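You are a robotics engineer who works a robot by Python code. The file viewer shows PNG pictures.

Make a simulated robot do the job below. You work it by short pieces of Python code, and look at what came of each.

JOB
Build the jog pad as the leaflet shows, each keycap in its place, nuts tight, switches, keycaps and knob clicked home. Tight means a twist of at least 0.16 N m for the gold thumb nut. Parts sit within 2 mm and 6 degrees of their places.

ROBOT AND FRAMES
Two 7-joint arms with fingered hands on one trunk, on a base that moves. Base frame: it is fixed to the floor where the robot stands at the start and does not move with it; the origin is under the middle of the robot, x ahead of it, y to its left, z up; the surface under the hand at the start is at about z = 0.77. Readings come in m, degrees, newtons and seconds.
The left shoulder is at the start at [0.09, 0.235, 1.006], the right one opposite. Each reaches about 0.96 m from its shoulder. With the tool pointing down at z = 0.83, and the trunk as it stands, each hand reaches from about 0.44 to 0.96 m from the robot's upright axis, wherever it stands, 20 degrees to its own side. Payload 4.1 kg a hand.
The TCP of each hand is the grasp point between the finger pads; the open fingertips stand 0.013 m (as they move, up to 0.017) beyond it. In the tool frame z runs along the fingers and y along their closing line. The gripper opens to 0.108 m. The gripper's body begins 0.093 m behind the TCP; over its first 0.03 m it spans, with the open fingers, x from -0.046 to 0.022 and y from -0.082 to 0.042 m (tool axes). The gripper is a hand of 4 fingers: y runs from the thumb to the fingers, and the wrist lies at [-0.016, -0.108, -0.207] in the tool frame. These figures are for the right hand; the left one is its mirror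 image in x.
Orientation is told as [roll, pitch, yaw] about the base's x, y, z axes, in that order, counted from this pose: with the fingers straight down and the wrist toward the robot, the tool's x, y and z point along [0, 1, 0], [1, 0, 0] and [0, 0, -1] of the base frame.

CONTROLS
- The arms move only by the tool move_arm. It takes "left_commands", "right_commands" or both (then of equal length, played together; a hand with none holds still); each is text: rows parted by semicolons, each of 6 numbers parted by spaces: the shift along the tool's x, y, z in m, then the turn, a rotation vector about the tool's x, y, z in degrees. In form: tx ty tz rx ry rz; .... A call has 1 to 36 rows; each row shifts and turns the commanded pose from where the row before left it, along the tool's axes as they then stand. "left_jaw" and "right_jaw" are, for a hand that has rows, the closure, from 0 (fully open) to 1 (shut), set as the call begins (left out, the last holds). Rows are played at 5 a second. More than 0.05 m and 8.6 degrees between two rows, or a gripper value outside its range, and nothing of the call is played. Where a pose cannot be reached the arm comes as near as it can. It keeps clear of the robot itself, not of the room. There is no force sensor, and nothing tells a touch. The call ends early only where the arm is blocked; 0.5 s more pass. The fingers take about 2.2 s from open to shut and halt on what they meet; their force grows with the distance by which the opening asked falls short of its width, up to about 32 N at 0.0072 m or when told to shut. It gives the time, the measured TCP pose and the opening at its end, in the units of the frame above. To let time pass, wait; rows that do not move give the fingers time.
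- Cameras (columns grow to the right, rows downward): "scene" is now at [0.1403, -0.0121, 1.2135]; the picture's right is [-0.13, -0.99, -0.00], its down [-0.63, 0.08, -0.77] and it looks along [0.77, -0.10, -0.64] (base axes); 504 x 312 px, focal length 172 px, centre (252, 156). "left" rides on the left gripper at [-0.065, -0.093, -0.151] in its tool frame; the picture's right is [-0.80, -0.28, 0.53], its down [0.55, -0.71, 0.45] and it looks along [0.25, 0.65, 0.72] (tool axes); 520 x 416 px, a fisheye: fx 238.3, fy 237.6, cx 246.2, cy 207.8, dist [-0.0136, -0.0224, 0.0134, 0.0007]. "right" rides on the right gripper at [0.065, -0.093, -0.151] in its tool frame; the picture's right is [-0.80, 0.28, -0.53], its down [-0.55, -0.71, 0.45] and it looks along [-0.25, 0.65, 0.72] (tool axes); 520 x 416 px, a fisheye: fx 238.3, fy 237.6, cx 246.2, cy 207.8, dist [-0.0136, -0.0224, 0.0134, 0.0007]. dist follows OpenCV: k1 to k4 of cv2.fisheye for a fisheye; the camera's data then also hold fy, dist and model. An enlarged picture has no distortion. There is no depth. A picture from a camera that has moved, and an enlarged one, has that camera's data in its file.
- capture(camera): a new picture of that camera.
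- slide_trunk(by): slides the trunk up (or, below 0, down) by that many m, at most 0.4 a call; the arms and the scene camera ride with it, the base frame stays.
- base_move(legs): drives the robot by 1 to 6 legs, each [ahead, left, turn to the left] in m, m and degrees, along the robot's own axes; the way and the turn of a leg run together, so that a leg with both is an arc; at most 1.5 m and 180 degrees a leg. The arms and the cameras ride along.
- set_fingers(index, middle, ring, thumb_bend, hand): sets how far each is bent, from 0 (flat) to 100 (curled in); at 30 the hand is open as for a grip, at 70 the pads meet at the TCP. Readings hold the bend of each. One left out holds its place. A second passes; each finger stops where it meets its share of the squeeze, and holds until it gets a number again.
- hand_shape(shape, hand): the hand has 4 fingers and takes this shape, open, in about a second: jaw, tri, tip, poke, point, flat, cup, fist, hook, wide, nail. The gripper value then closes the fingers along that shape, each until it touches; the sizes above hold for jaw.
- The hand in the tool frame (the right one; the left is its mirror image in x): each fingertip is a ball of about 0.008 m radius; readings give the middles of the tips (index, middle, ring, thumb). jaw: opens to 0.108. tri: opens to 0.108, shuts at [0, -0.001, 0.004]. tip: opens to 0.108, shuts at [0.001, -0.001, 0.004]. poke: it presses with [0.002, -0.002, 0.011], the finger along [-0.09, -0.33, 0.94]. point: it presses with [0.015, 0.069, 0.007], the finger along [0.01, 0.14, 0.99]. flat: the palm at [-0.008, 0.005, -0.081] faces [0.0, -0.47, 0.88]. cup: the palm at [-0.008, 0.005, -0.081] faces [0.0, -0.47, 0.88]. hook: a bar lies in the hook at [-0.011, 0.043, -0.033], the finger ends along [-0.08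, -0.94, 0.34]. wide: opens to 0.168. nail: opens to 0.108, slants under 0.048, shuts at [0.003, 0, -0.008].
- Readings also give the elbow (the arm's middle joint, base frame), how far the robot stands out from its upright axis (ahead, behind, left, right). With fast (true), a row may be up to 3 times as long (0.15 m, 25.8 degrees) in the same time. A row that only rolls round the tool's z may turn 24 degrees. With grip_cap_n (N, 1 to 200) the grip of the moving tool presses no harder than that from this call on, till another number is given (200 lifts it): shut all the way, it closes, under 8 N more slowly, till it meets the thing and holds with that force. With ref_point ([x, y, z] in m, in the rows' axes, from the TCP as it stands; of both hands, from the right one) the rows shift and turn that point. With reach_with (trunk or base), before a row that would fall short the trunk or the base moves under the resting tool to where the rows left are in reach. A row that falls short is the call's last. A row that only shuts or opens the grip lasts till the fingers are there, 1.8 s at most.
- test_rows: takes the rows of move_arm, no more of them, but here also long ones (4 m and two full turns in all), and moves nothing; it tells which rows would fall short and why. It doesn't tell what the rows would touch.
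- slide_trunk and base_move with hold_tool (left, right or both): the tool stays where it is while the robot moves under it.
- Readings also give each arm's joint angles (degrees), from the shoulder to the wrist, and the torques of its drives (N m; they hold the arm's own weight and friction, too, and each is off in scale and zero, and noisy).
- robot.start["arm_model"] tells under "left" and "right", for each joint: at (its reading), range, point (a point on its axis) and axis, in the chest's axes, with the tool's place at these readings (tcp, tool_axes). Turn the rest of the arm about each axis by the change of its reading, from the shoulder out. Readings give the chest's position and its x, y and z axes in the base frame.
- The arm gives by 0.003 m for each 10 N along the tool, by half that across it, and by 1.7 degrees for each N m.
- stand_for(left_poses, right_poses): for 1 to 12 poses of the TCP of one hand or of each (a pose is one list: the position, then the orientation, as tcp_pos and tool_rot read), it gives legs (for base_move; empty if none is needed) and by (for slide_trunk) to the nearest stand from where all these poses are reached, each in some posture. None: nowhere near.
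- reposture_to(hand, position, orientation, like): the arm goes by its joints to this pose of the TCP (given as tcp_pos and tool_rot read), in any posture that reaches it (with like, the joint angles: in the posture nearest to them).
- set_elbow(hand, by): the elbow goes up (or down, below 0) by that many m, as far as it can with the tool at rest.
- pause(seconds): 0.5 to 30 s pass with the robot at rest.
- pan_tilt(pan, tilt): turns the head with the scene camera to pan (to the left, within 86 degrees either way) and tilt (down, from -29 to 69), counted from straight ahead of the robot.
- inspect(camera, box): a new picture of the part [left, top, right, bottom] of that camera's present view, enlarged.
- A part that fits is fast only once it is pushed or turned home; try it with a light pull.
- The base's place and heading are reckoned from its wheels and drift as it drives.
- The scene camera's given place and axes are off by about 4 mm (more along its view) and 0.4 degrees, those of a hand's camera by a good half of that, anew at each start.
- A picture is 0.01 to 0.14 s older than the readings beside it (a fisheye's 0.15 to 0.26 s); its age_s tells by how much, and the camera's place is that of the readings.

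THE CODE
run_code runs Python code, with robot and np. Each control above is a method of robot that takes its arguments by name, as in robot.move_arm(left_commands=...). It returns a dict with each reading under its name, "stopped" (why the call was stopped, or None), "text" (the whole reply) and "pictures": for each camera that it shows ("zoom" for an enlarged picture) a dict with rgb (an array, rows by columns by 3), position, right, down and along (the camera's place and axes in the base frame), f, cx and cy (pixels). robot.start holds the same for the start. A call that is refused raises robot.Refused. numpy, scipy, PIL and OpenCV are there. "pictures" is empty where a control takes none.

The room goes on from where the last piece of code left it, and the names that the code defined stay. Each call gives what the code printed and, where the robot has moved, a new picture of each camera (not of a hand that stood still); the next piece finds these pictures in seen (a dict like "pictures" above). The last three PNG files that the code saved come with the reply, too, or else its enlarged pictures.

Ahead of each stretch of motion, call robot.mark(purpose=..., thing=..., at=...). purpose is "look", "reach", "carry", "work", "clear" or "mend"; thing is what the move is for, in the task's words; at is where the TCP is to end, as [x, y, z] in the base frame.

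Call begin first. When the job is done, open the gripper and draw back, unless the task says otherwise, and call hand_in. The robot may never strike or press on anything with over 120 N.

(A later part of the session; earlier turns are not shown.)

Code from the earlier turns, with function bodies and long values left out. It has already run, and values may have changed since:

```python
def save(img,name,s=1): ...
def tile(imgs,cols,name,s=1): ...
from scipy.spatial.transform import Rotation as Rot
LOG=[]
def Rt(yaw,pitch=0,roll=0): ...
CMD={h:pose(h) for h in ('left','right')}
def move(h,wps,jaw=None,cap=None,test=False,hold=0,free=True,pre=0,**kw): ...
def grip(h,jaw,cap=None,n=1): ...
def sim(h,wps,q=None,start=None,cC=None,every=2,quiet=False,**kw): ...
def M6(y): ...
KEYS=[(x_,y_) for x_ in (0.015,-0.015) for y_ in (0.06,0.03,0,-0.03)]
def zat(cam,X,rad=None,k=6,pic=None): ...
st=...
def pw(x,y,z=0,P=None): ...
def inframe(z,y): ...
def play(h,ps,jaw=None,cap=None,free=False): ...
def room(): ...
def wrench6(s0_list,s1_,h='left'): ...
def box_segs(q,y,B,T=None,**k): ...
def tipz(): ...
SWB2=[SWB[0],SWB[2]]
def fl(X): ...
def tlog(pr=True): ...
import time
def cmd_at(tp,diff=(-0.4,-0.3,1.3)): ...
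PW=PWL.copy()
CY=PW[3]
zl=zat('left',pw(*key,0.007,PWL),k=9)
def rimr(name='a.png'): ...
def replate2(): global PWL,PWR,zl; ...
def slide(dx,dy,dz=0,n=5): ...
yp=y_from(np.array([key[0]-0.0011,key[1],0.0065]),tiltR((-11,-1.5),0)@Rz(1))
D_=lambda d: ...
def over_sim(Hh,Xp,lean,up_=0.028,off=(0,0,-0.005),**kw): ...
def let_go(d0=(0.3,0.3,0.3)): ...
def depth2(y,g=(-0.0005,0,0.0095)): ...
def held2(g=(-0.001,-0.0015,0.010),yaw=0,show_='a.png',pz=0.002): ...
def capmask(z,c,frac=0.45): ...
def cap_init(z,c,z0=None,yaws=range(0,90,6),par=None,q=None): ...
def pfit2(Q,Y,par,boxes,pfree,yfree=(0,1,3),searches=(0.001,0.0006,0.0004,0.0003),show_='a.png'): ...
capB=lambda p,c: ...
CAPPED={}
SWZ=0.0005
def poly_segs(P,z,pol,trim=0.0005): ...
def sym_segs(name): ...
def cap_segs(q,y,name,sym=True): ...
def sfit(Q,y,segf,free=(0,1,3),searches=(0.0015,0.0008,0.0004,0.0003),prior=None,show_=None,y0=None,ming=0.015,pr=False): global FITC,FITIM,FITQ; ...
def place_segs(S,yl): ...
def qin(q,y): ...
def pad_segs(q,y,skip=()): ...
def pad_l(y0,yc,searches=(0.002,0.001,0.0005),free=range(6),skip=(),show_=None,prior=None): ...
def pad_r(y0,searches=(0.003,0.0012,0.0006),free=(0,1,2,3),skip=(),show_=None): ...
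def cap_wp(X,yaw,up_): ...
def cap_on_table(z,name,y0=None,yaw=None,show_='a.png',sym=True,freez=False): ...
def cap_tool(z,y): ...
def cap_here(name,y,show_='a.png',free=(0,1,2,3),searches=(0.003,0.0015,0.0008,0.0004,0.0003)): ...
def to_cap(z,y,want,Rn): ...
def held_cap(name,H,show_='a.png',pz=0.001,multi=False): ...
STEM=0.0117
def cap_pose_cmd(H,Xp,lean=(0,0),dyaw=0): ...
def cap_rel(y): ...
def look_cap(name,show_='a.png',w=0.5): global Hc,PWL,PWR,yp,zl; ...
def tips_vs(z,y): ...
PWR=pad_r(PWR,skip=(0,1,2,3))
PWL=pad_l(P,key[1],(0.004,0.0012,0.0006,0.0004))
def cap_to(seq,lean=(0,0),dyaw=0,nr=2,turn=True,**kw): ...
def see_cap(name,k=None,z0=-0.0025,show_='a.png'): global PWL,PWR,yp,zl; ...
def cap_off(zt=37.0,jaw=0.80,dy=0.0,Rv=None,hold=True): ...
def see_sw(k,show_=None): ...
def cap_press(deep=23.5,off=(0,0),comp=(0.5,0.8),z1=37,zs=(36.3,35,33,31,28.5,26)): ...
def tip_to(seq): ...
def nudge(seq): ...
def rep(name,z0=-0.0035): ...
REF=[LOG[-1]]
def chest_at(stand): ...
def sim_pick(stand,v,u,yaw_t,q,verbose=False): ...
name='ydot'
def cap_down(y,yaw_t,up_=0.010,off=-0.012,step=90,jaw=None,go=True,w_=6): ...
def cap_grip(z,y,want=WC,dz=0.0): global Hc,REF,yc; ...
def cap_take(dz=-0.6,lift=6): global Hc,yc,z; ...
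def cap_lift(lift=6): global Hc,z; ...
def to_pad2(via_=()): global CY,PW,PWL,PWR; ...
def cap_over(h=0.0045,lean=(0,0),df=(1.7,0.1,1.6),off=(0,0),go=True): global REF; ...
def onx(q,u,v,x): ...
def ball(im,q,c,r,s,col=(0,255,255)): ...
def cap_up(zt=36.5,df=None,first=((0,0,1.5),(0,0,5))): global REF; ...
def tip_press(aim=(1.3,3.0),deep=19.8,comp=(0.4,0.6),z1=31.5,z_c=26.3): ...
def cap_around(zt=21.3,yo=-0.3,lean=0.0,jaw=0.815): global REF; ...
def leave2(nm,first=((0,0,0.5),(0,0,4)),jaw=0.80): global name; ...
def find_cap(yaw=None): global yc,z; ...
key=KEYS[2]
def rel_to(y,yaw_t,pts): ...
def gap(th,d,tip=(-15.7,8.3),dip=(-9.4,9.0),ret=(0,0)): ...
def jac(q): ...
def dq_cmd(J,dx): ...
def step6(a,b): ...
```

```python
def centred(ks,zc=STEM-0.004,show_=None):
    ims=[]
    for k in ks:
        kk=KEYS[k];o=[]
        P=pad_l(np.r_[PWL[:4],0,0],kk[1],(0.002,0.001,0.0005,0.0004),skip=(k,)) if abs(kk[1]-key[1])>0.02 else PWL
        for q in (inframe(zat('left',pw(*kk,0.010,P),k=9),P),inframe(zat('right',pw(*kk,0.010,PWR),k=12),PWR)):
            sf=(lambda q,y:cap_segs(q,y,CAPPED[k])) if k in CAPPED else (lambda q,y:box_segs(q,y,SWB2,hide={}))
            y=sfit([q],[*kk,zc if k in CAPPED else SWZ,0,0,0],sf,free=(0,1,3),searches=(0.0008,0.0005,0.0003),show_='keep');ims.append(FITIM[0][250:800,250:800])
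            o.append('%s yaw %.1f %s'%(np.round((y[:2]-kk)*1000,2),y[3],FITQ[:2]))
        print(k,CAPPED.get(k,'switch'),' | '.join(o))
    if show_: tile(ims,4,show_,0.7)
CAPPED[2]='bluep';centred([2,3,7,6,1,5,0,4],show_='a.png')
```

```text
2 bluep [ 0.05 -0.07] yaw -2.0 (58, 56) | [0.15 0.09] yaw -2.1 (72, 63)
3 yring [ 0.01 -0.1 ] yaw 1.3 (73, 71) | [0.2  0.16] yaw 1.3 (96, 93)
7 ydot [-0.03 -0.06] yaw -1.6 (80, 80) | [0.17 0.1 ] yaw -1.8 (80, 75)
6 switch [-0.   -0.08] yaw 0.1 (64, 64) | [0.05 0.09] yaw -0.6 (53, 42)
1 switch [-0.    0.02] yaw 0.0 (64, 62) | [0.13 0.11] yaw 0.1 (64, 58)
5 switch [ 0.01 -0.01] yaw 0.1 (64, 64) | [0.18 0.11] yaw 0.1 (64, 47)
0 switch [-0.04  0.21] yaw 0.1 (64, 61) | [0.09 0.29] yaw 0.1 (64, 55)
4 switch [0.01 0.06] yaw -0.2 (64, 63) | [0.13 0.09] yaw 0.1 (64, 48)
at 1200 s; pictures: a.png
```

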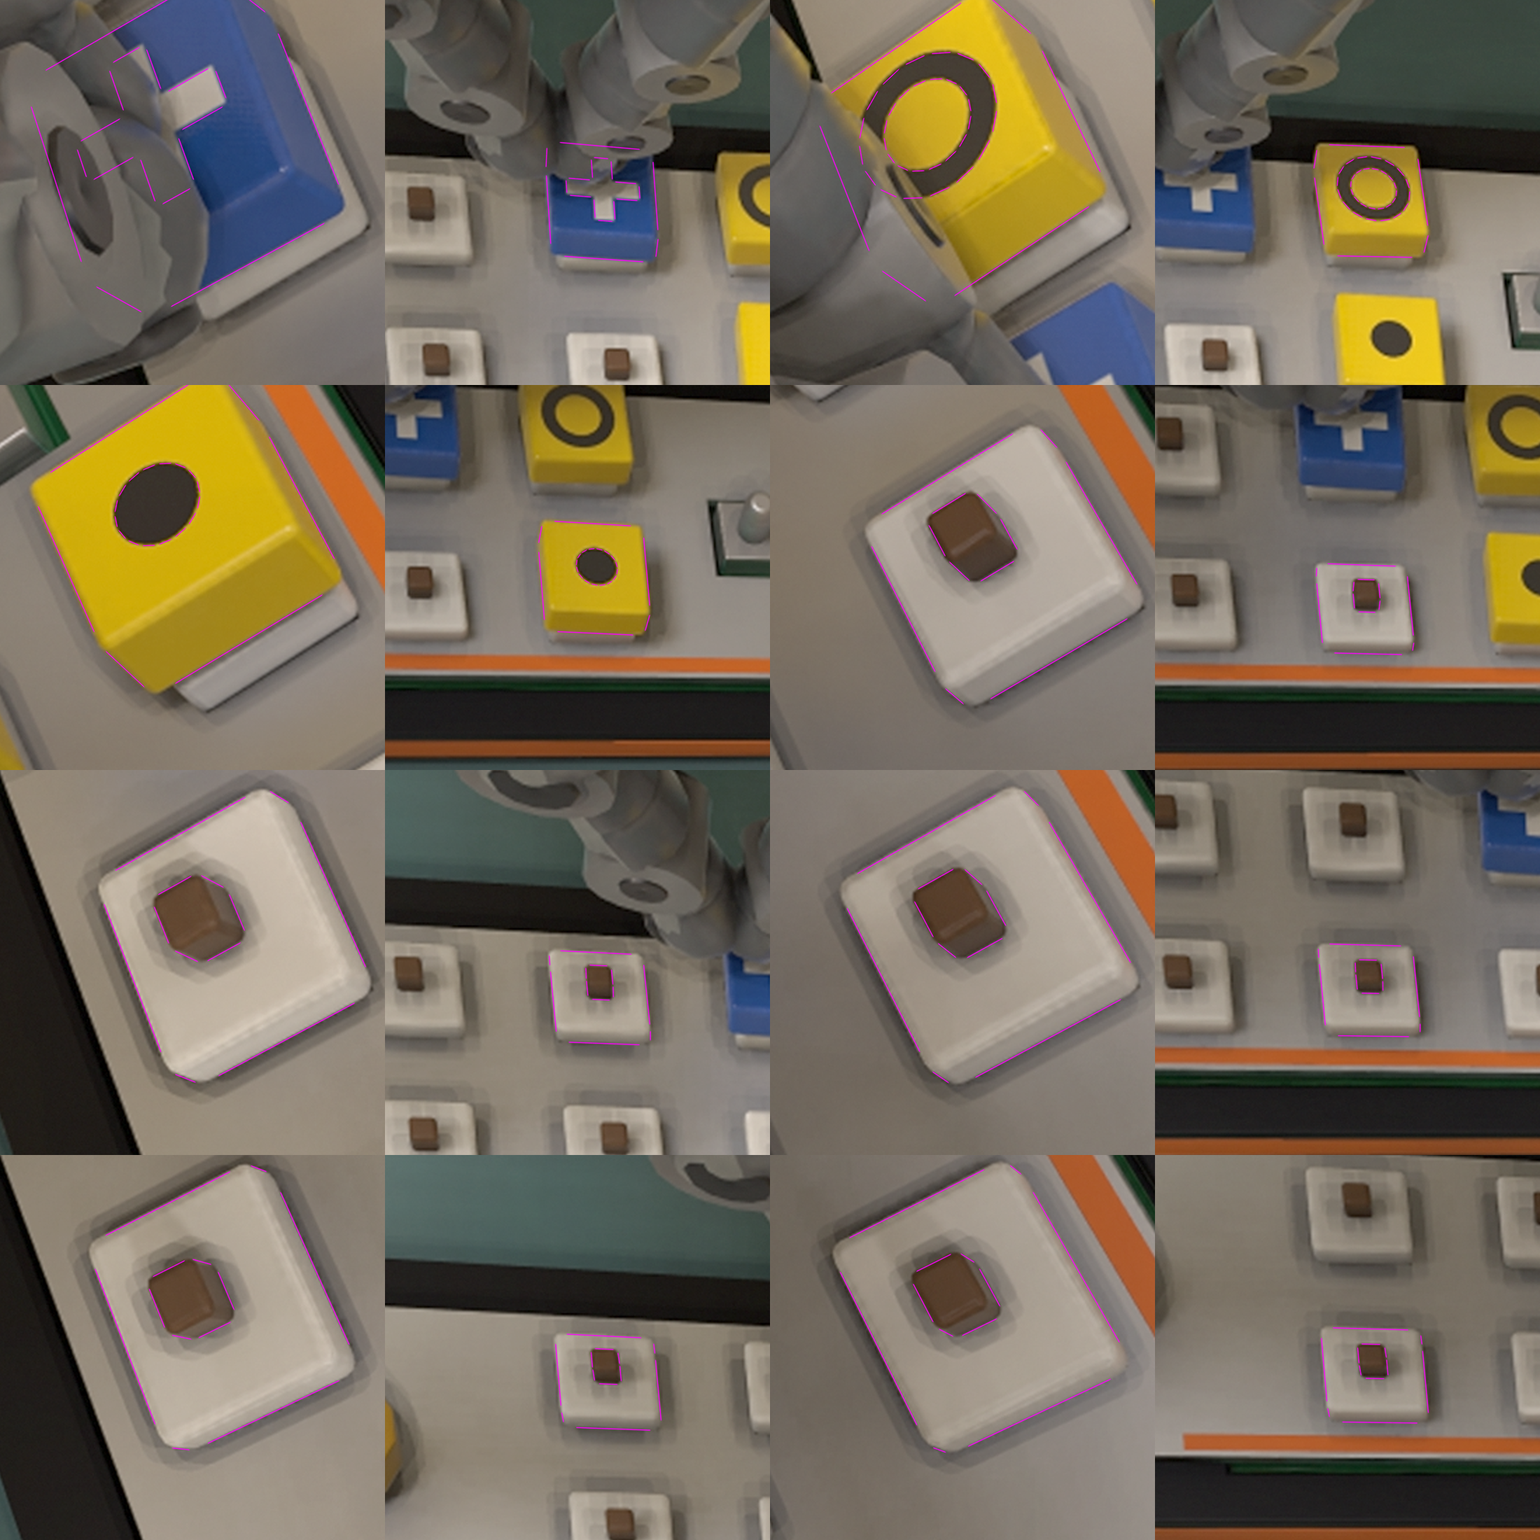

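```python
SEATZ=STEM-0.004
def see_switch(show_='a.png',z0=SWZ):
    global PWL,PWR,zl,yp
    k=KEYS.index(key);P=PWL.copy();P[4:]=0;PWL=pad_l(P,key[1],(0.004,0.0012,0.0006,0.0004),skip=(k,));PWR=pad_r(PWR,(0.002,0.001,0.0005),skip=(k,))
    zl=zat('left',pw(*key,0.008,PWL),k=9);zr=zat('right',pw(*key,0.008,PWR),k=12);Q=[inframe(zl,PWL),inframe(zr,PWR)];sf=lambda q,y:box_segs(q,y,SWB2,hide={})
    y=sfit(Q,[*key,z0,0,0,0],sf,free=(2,),searches=(0.0015,0.0008));y=sfit(Q,y,sf,free=range(6),prior=[.001,.001,.002,5,3,3],searches=(0.0006,0.0004,0.0003),show_=show_);yp=y;fq=FITQ
    y1=sfit(Q[:1],[*key,SWZ,0,0,0],sf,searches=(0.0006,0.0004,0.0003))
    print('  switch',np.round((y[:3]-[*key,0])*1000,2),'yaw %.1f'%y[3],'axis',np.round(np.degrees(M6(y)[:2,2]),1),fq,'| as seated',np.round((y1[:2]-key)*1000,2),'%.1f'%y1[3],FITQ);tlog()
    print('  tips',np.round(tipz()-np.r_[key,0]*1000,1).tolist(),'F',np.round(wrench6(REF,st)[0][:3],1))
key=KEYS[0];K=np.r_[key,0]*1000;df=np.array([-0.5,-2.7,1.0]);Rv=Rt(CY-90)
w=[(cmd_at(K+[2,-25,38],df),Rv),(cmd_at(K+[0.3,-1,33],df),Rv),(cmd_at(K+[0.3,-0.5,23],df),Rv)];sim('left',w,v=0.02,blend=0.008,quiet=True)
robot.mark(purpose='work',thing='switch, light pull',at=fl(cmd_at(K+[0.3,-0.5,18.3],df)))
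move('left',w,v=0.02,blend=0.008,jaw=0.885,cap=2,free=False);REF=[LOG[-1]];time.sleep(0.3);see_switch()
```

```text
rows 6 worst (0.038, 'back', 1, 0) end [ 31  56 -39 103  58 -55   7] 
t 1201.1 stopped None base [0.2753, -0.237, -45.7] chest [0.2793, -0.2418, 1.1967]
left [0.9586, -0.4912, 0.8089] vu [ 0.4136 -0.5444  0.8089] [-0.3, 0.1, -80.0] w 0.0126 q [30.7, 56.0, -38.4, 102.3, 58.4, -54.1, 6.9]
  rows 6 err mm [ 1.  -1.2 -1.1] deg [0.05 0.31 0.11] [65.0, 93.0, 95.0, 65.0]
  switch [0.03 0.35 0.57] yaw 0.8 axis [-0.8  0. ] (111, 81, 0.074) | as seated [-0.08  0.34] 0.2 (47, 39, 0.02)
  tool in plate [14.78 59.68 23.71] cmd [15.8 62.2 22. ] diff [-1.02 -2.52  1.71] PWL [ 2.22  2.07 -1.43] [ 9.95 -0.01  0.04]
  tips [[-1.6, -13.5, 19.9], [-0.1, 14.7, 20.6]] F [0. 0. 0.]
at 1201 s; pictures: scene, left, a.png
```

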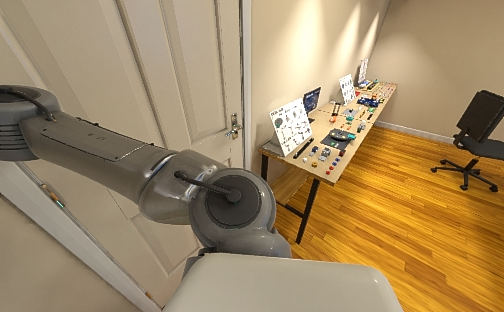

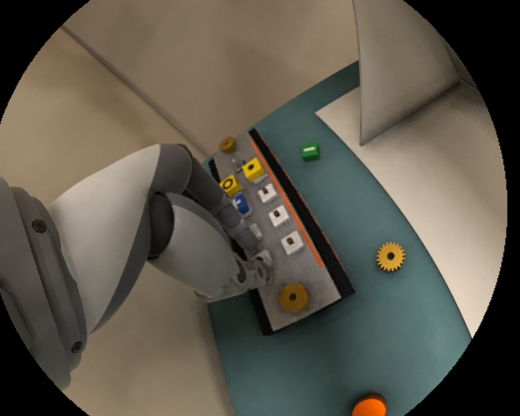

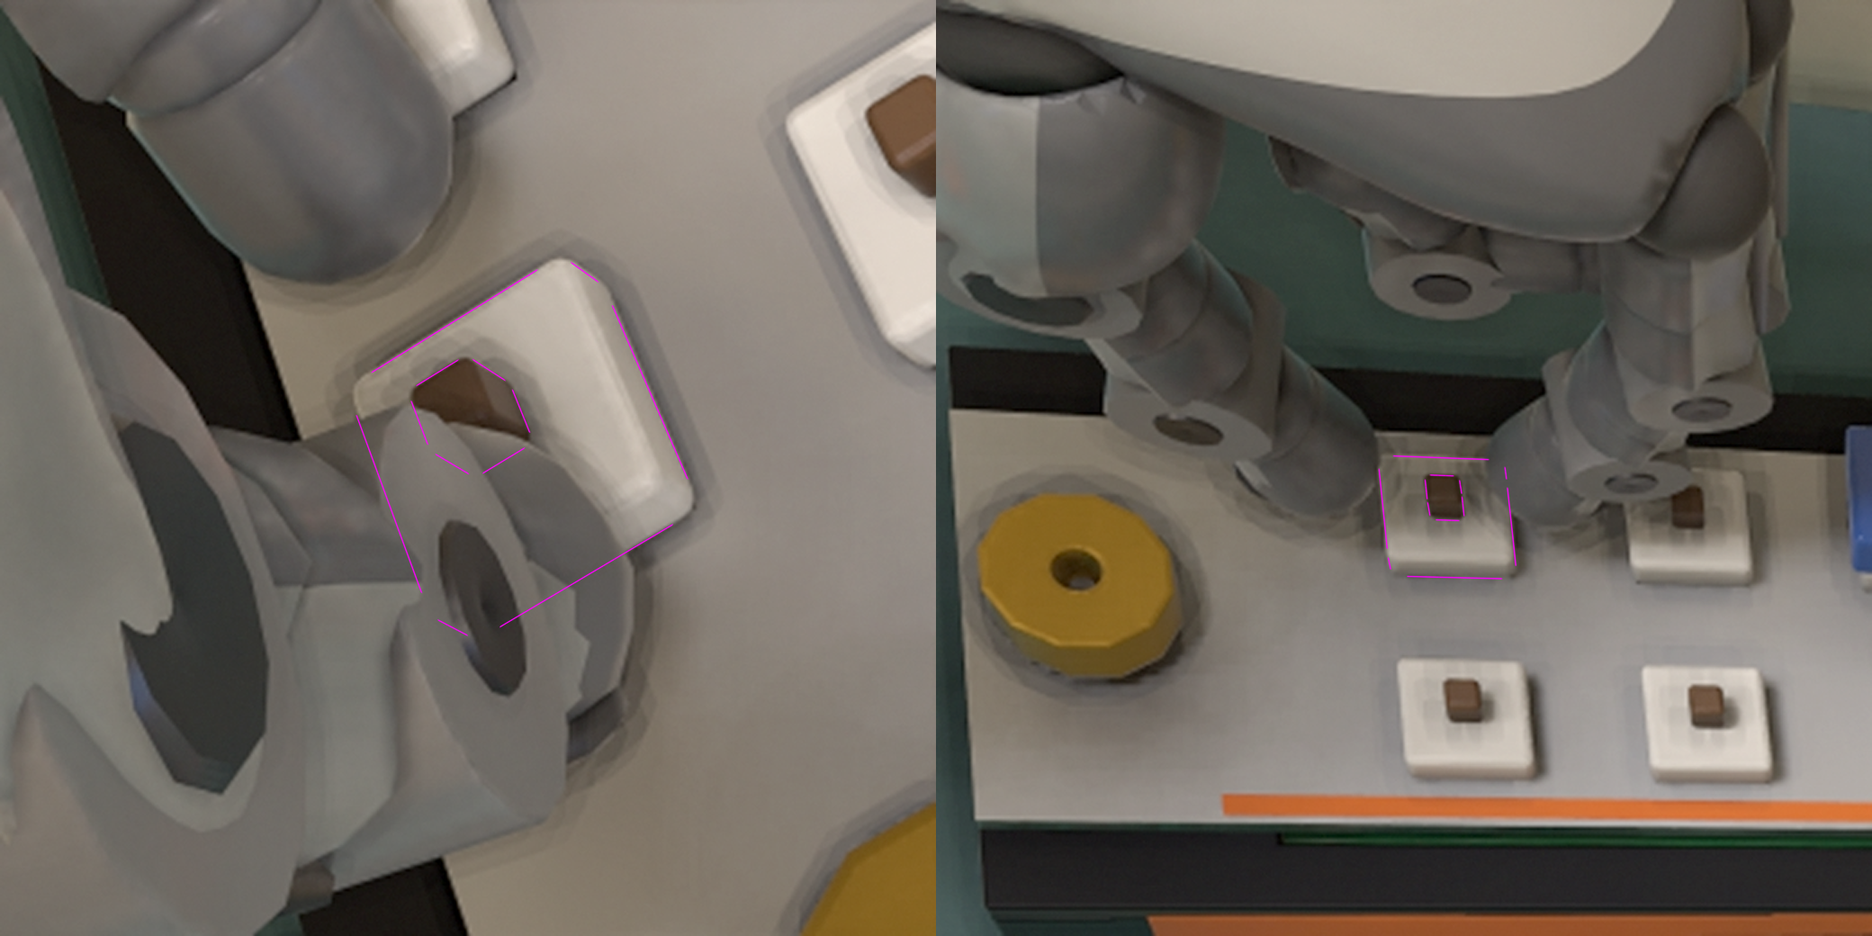

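```python
nudge([(0.5,-0.1,-2.5),(0.8,-0.2,-4.8),(0.8,-0.2,-5.7)]);grip('left',1.0,2,n=4);time.sleep(0.3);see_switch()
```

```text
t 1202.0 stopped None base [0.2753, -0.237, -45.7] chest [0.2793, -0.2417, 1.1967]
left [0.9596, -0.4916, 0.8038] vu [ 0.4146 -0.5449  0.8038] [-0.3, 0.1, -79.9] w 0.0126 q [30.5, 55.6, -38.7, 101.6, 58.1, -53.7, 6.6]
  rows 3 err mm [ 1.1 -1.5 -0.5] deg [0.05 0.31 0.21] [65.0, 93.0, 95.0, 65.0]
t 1203.4 stopped None base [0.2753, -0.2371, -45.7] chest [0.279, -0.2419, 1.1967]
left [0.96, -0.4928, 0.8046] vu [ 0.4148 -0.5461  0.8046] [-0.3, 0.1, -79.9] w 0.0 q [30.6, 55.6, -38.6, 101.7, 58.1, -53.7, 6.6]
   [67.0, 95.0, 97.0, 70.0] [[-0.0019, 0.0062, 0.0057], [0.0094, -0.0034, -0.0539], [0.0269, -0.0082, -0.0634], [-0.0012, -0.008, 0.0031]]
  switch [-0.89  0.29  1.34] yaw -0.4 axis [10.1  3.4] (73, 40, 0.11) | as seated [-0.03  0.4 ] 0.5 (31, 22, 0.035)
  tool in plate [15.59 58.49 18.14] cmd [16.6 62.  16.3] diff [-1.01 -3.51  1.84] PWL [ 1.45  2.05 -1.49] [ 9.96 -0.14 -0.02]
  tips [[-1.3, -7.7, 12.4], [-0.7, 6.5, 15.1]] F [-0.2 -3.   1.6]
at 1203 s; pictures: scene, left, a.png
```

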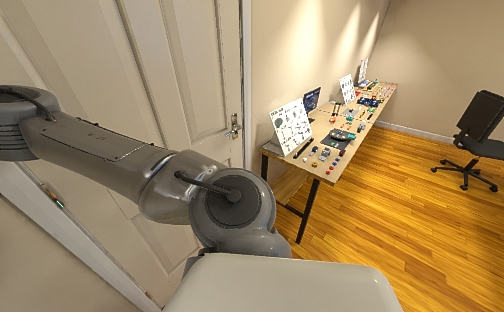

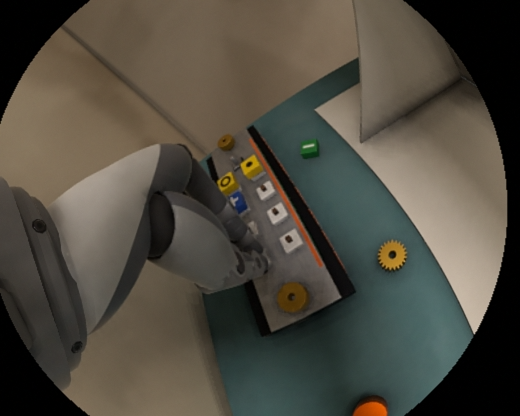

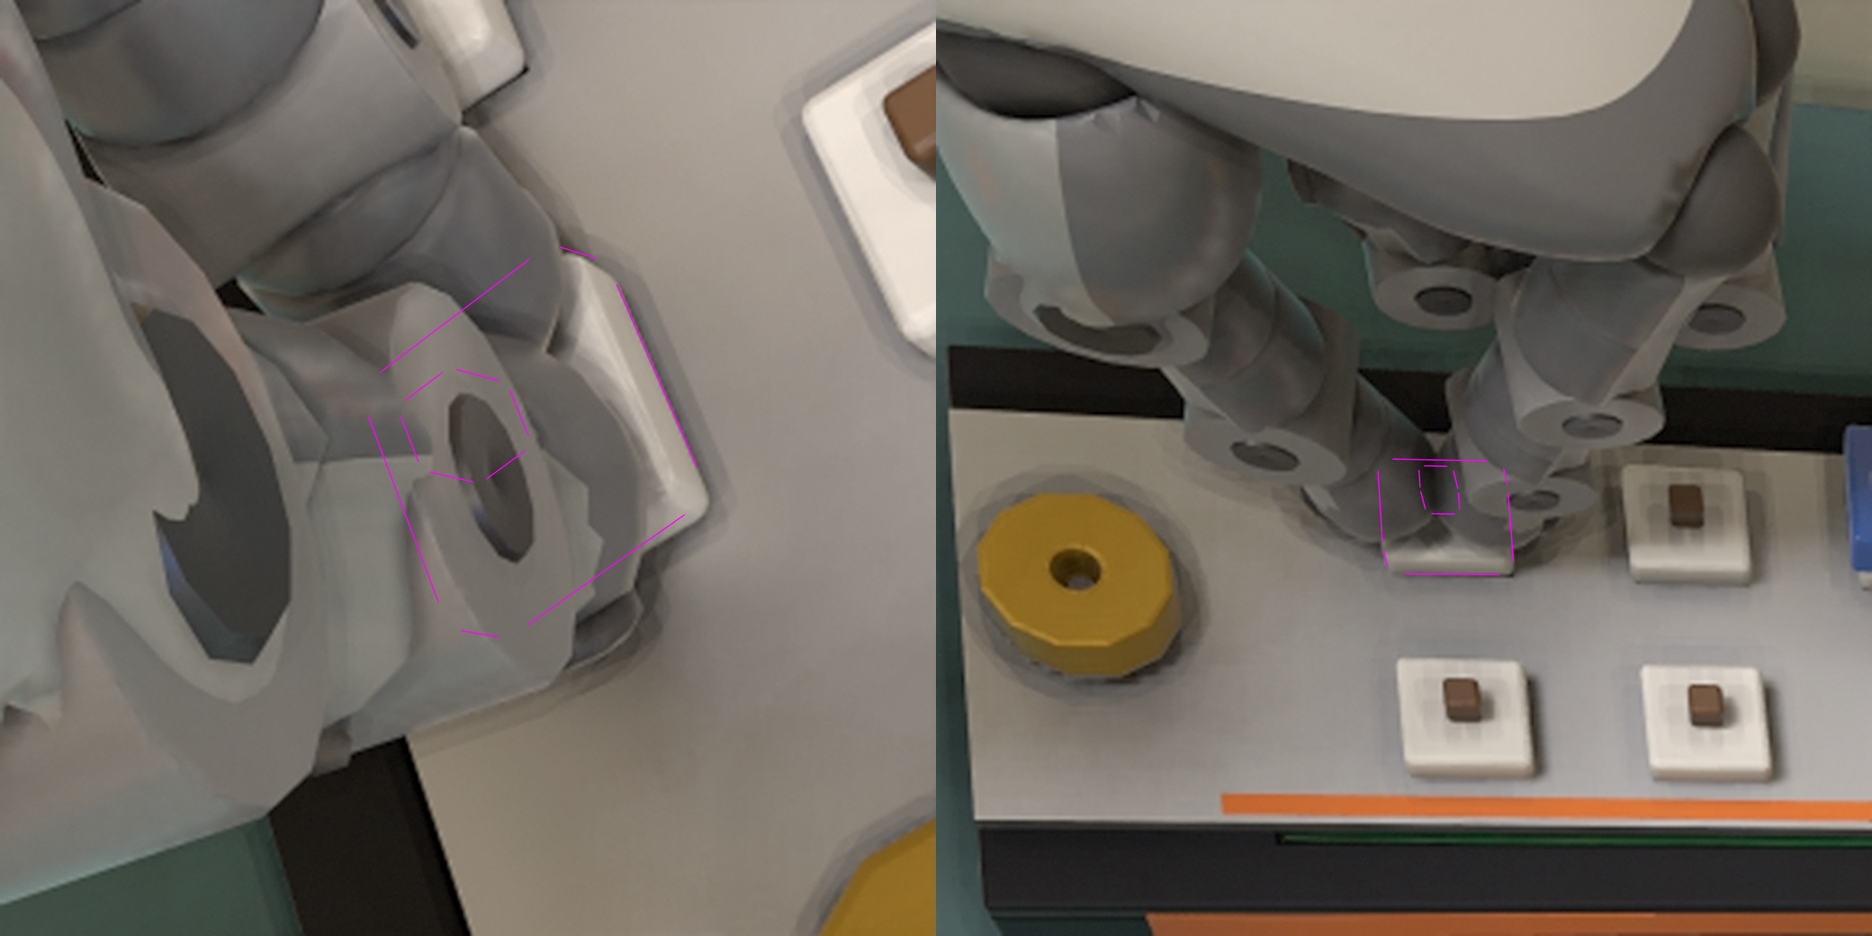

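```python
nudge([(0,-0.5,1.0),(0,-0.9,2.2),(0,-1.0,3.4)]);time.sleep(0.3);see_switch(z0=0.0015)
```

```text
t 1204.5 stopped None base [0.2753, -0.237, -45.7] chest [0.2791, -0.2418, 1.1967]
left [0.96, -0.4924, 0.8073] vu [ 0.4148 -0.5457  0.8073] [-0.3, 0.1, -79.9] w 0.0 q [30.8, 55.7, -38.5, 101.7, 58.4, -54.0, 6.7]
  rows 3 err mm [ 1.4 -1.3 -0.4] deg [0.05 0.31 0.21] [70.0, 95.0, 98.0, 71.0]
  switch [-0.18  0.04  2.11] yaw 1.1 axis [1.5 3.3] (79, 46, 0.091) | as seated [-0.03  0.12] 0.2 (35, 25, 0.021)
  tool in plate [16.17 58.21 20.97] cmd [16.6 61.  19.7] diff [-0.43 -2.79  1.27] PWL [ 1.92  1.66 -1.16] [ 9.96  0.06 -0.04]
  tips [[-1.1, -3.6, 16.7], [-0.1, 6.2, 17.9]] F [ 0.6 -1.3  1. ]
at 1205 s; pictures: scene, a.png
```

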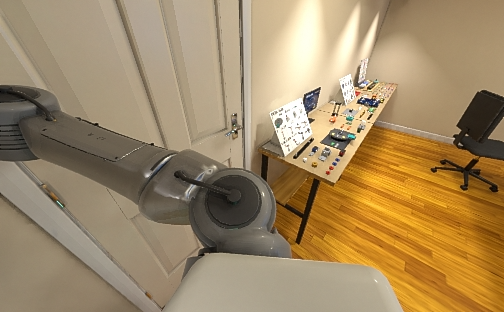

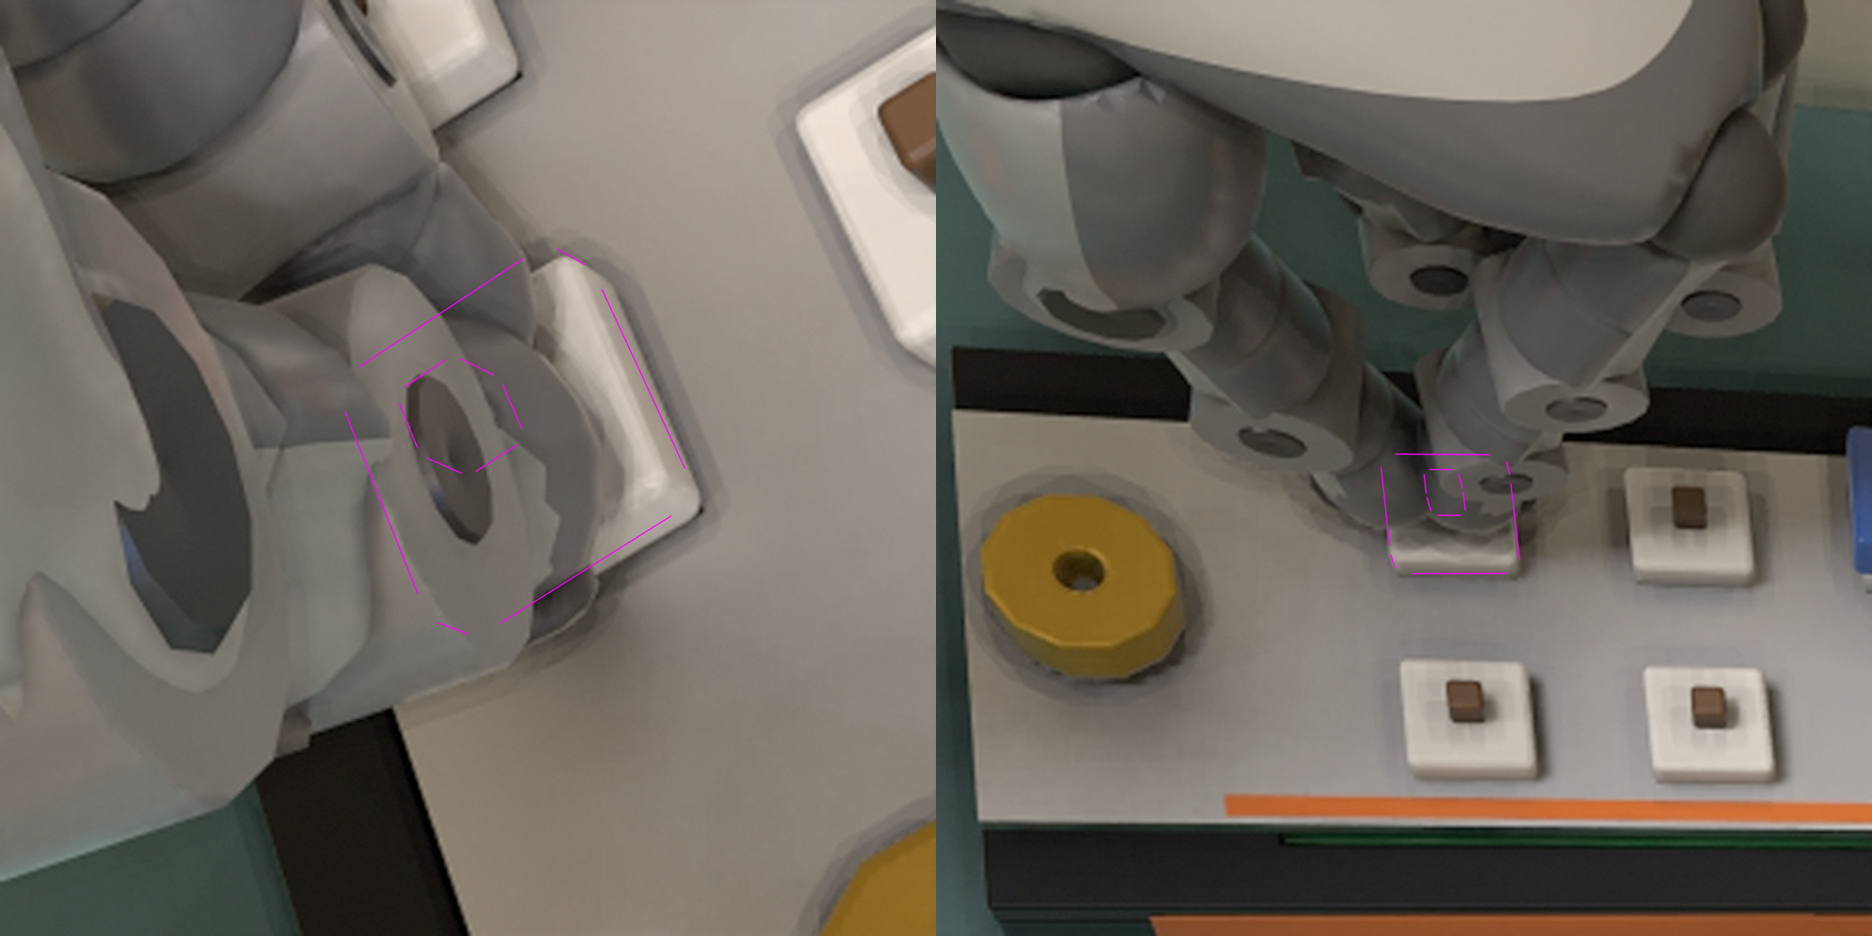

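```python
for dy_ in (-45,0):
    Rg=Rt(CY+dy_);X=pw(*key,0.0135);print(dy_)
    sim('left',[(CMD['left'][0]+[0,0,0.008],Rv),(X+[0,0,0.02],Rg),(X,Rg)],v=0.02,w=6,blend=0.005,every=4)
```

```text
-45
0 [ 0.413 -0.544  0.815] [ 31  56 -38 103  58 -55   8] ((0.059, 'chart'), (0.042, 'back'), (0.043, 'back')) 
4 [ 0.413 -0.545  0.818] [ 28  51 -36 107  38 -64  35] ((0.048, 'leaf'), (0.079, 'back'), (0.032, 'back')) 
8 [ 0.412 -0.545  0.82 ] [ 27  45 -35 107  22 -79  57] ((0.022, 'leaf'), (0.058, 'leaf'), (0.027, 'back')) 
10 [ 0.412 -0.545  0.802] [ 26  44 -36 106  21 -77  57] ((0.03, 'leaf'), (0.057, 'leaf'), (0.028, 'back')) 
rows 11 worst (0.022, 'leaf', 0, 8) end [ 26  44 -36 106  21 -77  57] 
0
0 [ 0.413 -0.544  0.815] [ 31  56 -38 103  58 -55   8] ((0.059, 'chart'), (0.042, 'back'), (0.043, 'back')) 
4 [ 0.413 -0.545  0.817] [ 28  51 -36 107  38 -64  35] ((0.049, 'leaf'), (0.079, 'back'), (0.032, 'back')) 
8 [ 0.413 -0.545  0.818] [ 27  45 -35 107  22 -78  56] ((0.023, 'leaf'), (0.059, 'leaf'), (0.027, 'back')) 
12 [ 0.413 -0.545  0.819] [ 29  38 -35 104  12 -94  73] ((0.003, 'leaf'), (0.029, 'leaf'), (0.031, 'back')) 
16 [ 0.412 -0.545  0.82 ] [  32   30  -34   98    6 -108   88] ((-0.007, 'leaf'), (0.015, 'leaf'), (0.036, 'back')) 
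18 [ 0.412 -0.545  0.802] [  31   30  -35   96    5 -105   89] ((0.002, 'leaf'), (0.019, 'leaf'), (0.036, 'back')) 
rows 19 worst (-0.007, 'leaf', 0, 16) end [  31   30  -35   96    5 -105   89]
at 1205 s; pictures: none, as the robot has not moved
```

```python
Rg=Rt(CY-45);df=np.array([-0.7,-2.2,1.2]);robot.mark(purpose='mend',thing='switch',at=fl(cmd_at(K+[0,0,13.2],df)))
p0,R0=CMD['left'];rv=Rot.from_matrix(Rg@R0.T).as_rotvec();pg=cmd_at(K+[0,0,22],df)
ps=[(p0+[0,0,0.003],R0)]+[(np.r_[(p0+(pg-p0)*a)[:2],PW[2]+zz/1000],Rot.from_rotvec(rv*a).as_matrix()@R0) for a,zz in zip(np.linspace(0,1,10)[1:]**1.0,(25,27,28,28,28,27,26,23.5,21))]
play('left',ps,jaw=0.77,cap=2);print(room());REF=[LOG[-1]];time.sleep(0.4);see_switch()
```

```text
t 1207.3 stopped None base [0.2753, -0.237, -45.7] chest [0.279, -0.2419, 1.1967]
left [0.9584, -0.4916, 0.8081] vu [ 0.4134 -0.5447  0.8081] [-0.2, 0.1, -34.7] w 0.0245 q [25.8, 43.7, -34.5, 106.0, 20.8, -77.1, 56.1]
  rows 10 err mm [ 0.9 -1.6 -0.9] deg [-0.11  0.2   0.41] [61.0, 93.0, 95.0, 62.0]
(0.024, 'back')
  switch [-0.23  0.04  0.95] yaw -0.1 axis [0.1 0.3] (127, 99, 0.058) | as seated [-0.01 -0.03] -0.0 (56, 50, 0.024)
  tool in plate [15.97 59.41 21.66] cmd [15.7 62.2 21. ] diff [ 0.27 -2.79  0.66] PWL [-0.02  0.33 -1.54] [10.35  0.2  -0.22]
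  tips [[14.8, -15.3, 17.1], [-13.5, 14.4, 19.0]] F [0. 0. 0.]
at 1207 s; pictures: scene, left, a.png
```

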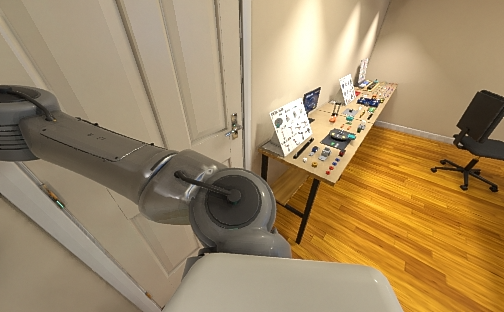

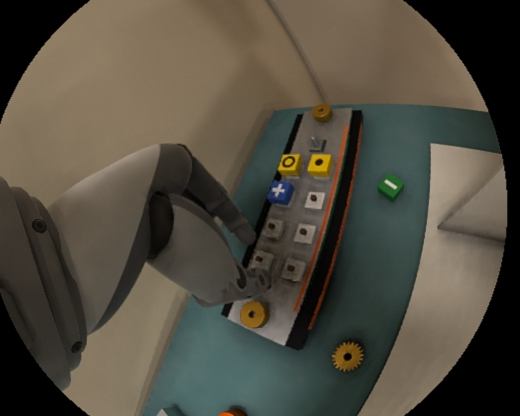

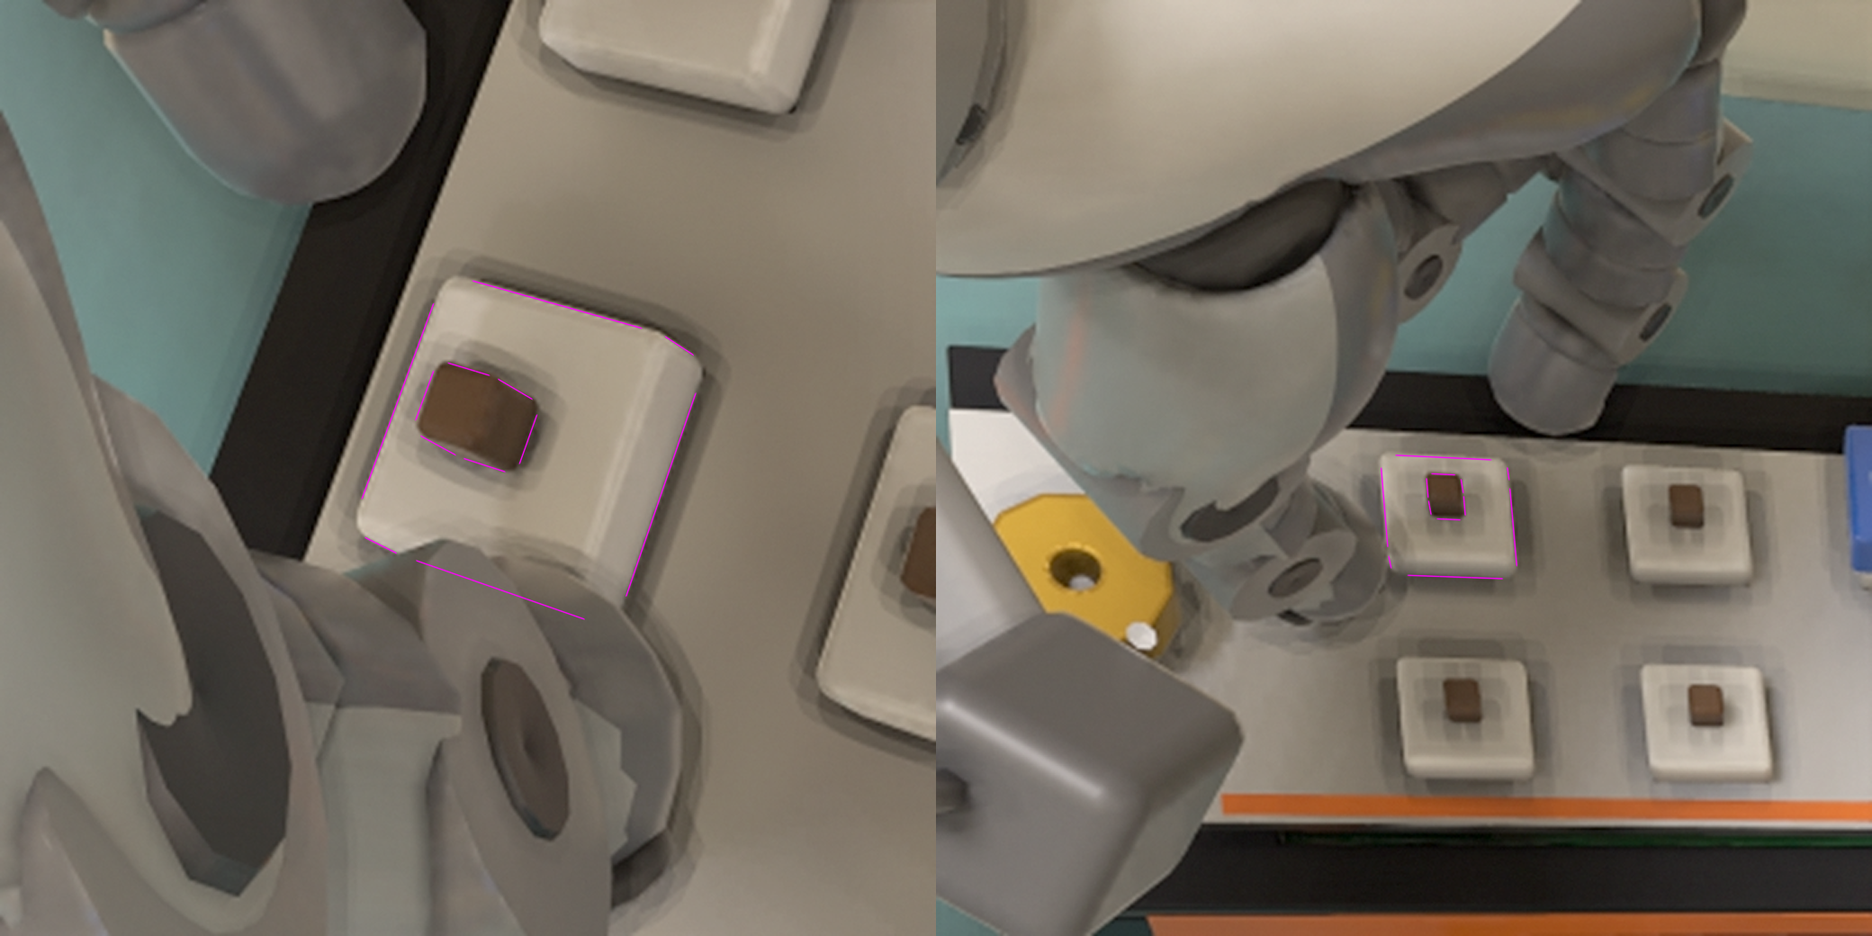

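```python
import inspect as _insp, datetime as _dt
see_switch()
```

```text
  switch [-0.23  0.05  0.95] yaw -0.1 axis [0.  0.3] (126, 102, 0.056) | as seated [-0.02 -0.02] 0.0 (56, 52, 0.021)
  tool in plate [15.94 59.41 21.69] cmd [15.7 62.2 21. ] diff [ 0.24 -2.79  0.69] PWL [-0.01  0.32 -1.55] [10.33  0.21 -0.24]
  tips [[14.8, -15.3, 17.1], [-13.5, 14.4, 19.1]] F [0. 0. 0.]
at 1207 s; pictures: a.png
```

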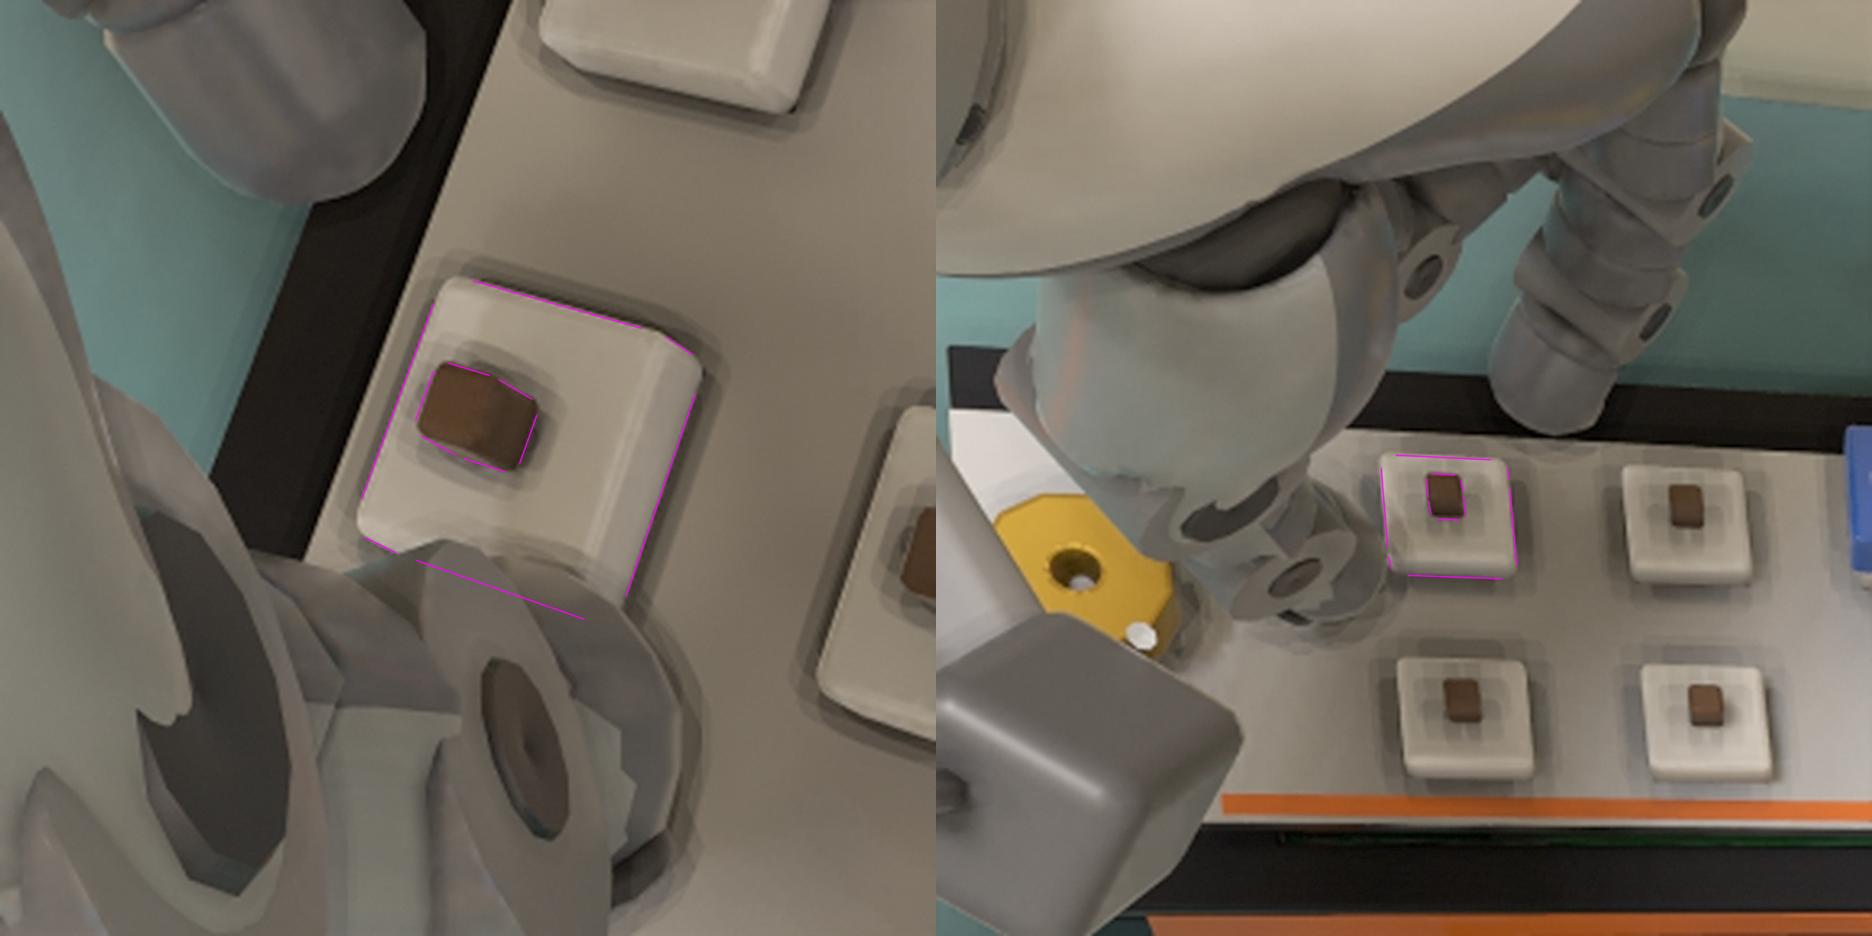

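```python
print(SWB2)
print(st['left_fingertips'],st['left_bend'])
save(np.zeros((8,8,3),np.uint8),'a.png') if False else None
```

```text
[(array([[ 0.0069,  0.0069,  0.0008],
       [-0.0069,  0.0069,  0.0008],
       [-0.0069, -0.0069,  0.0008],
       [ 0.0069, -0.0069,  0.0008],
       [ 0.0069,  0.0069,  0.0049],
       [-0.0069,  0.0069,  0.0049],
       [-0.0069, -0.0069,  0.0049],
       [ 0.0069, -0.0069,  0.0049]]), np.float64(0.0008), -1), (array([[ 0.0017,  0.0017,  0.0063],
       [-0.0017,  0.0017,  0.0063],
       [-0.0017, -0.0017,  0.0063],
       [ 0.0017, -0.0017,  0.0063],
       [ 0.0017,  0.0017,  0.0108],
       [-0.0017,  0.0017,  0.0108],
       [-0.0017, -0.0017,  0.0108],
       [ 0.0017, -0.0017,  0.0108]]), 0.0004, 1)]
[[-0.0006, 0.0202, 0.0045], [0.009, -0.0042, -0.0513], [0.0268, -0.0074, -0.0599], [0.0003, -0.0208, 0.0027]] [61.0, 93.0, 95.0, 62.0]
at 1207 s; pictures: none, as the robot has not moved
```

```python
robot.mark(purpose='work',thing='switch, light pull',at=fl(pw(*key,0.0132)))
REF=[LOG[-1]]
nudge([(-0.4,0.3,-2.5),(-0.65,0.45,-5.8),(-0.65,0.45,-7.8),(-0.65,0.45,-8.4)]);time.sleep(0.4);see_switch()
```

```text
t 1208.1 stopped None base [0.2753, -0.237, -45.7] chest [0.279, -0.2419, 1.1967]
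left [0.9576, -0.49, 0.801] vu [ 0.4128 -0.543   0.801 ] [-0.1, 0.0, -34.9] w 0.0245 q [25.3, 43.3, -34.8, 105.4, 20.0, -76.3, 56.1]
  rows 4 err mm [ 0.8 -0.3  0.4] deg [-0.08  0.06  0.21] [61.0, 93.0, 95.0, 62.0]
  switch [-0.19  0.06  0.75] yaw -0.2 axis [0.5 0.1] (134, 102, 0.054) | as seated [-0.04  0.  ] 0.1 (64, 58, 0.034)
  tool in plate [14.74 60.12 15.02] cmd [15.05 62.65 12.6 ] diff [-0.31 -2.53  2.42] PWL [ 0.62  1.51 -2.39] [ 9.9  -0.06 -0.11]
  tips [[13.7, -14.5, 10.4], [-14.9, 15.0, 12.4]] F [-0.4 -0.4  0.1]
at 1208 s; pictures: scene, left, a.png
```

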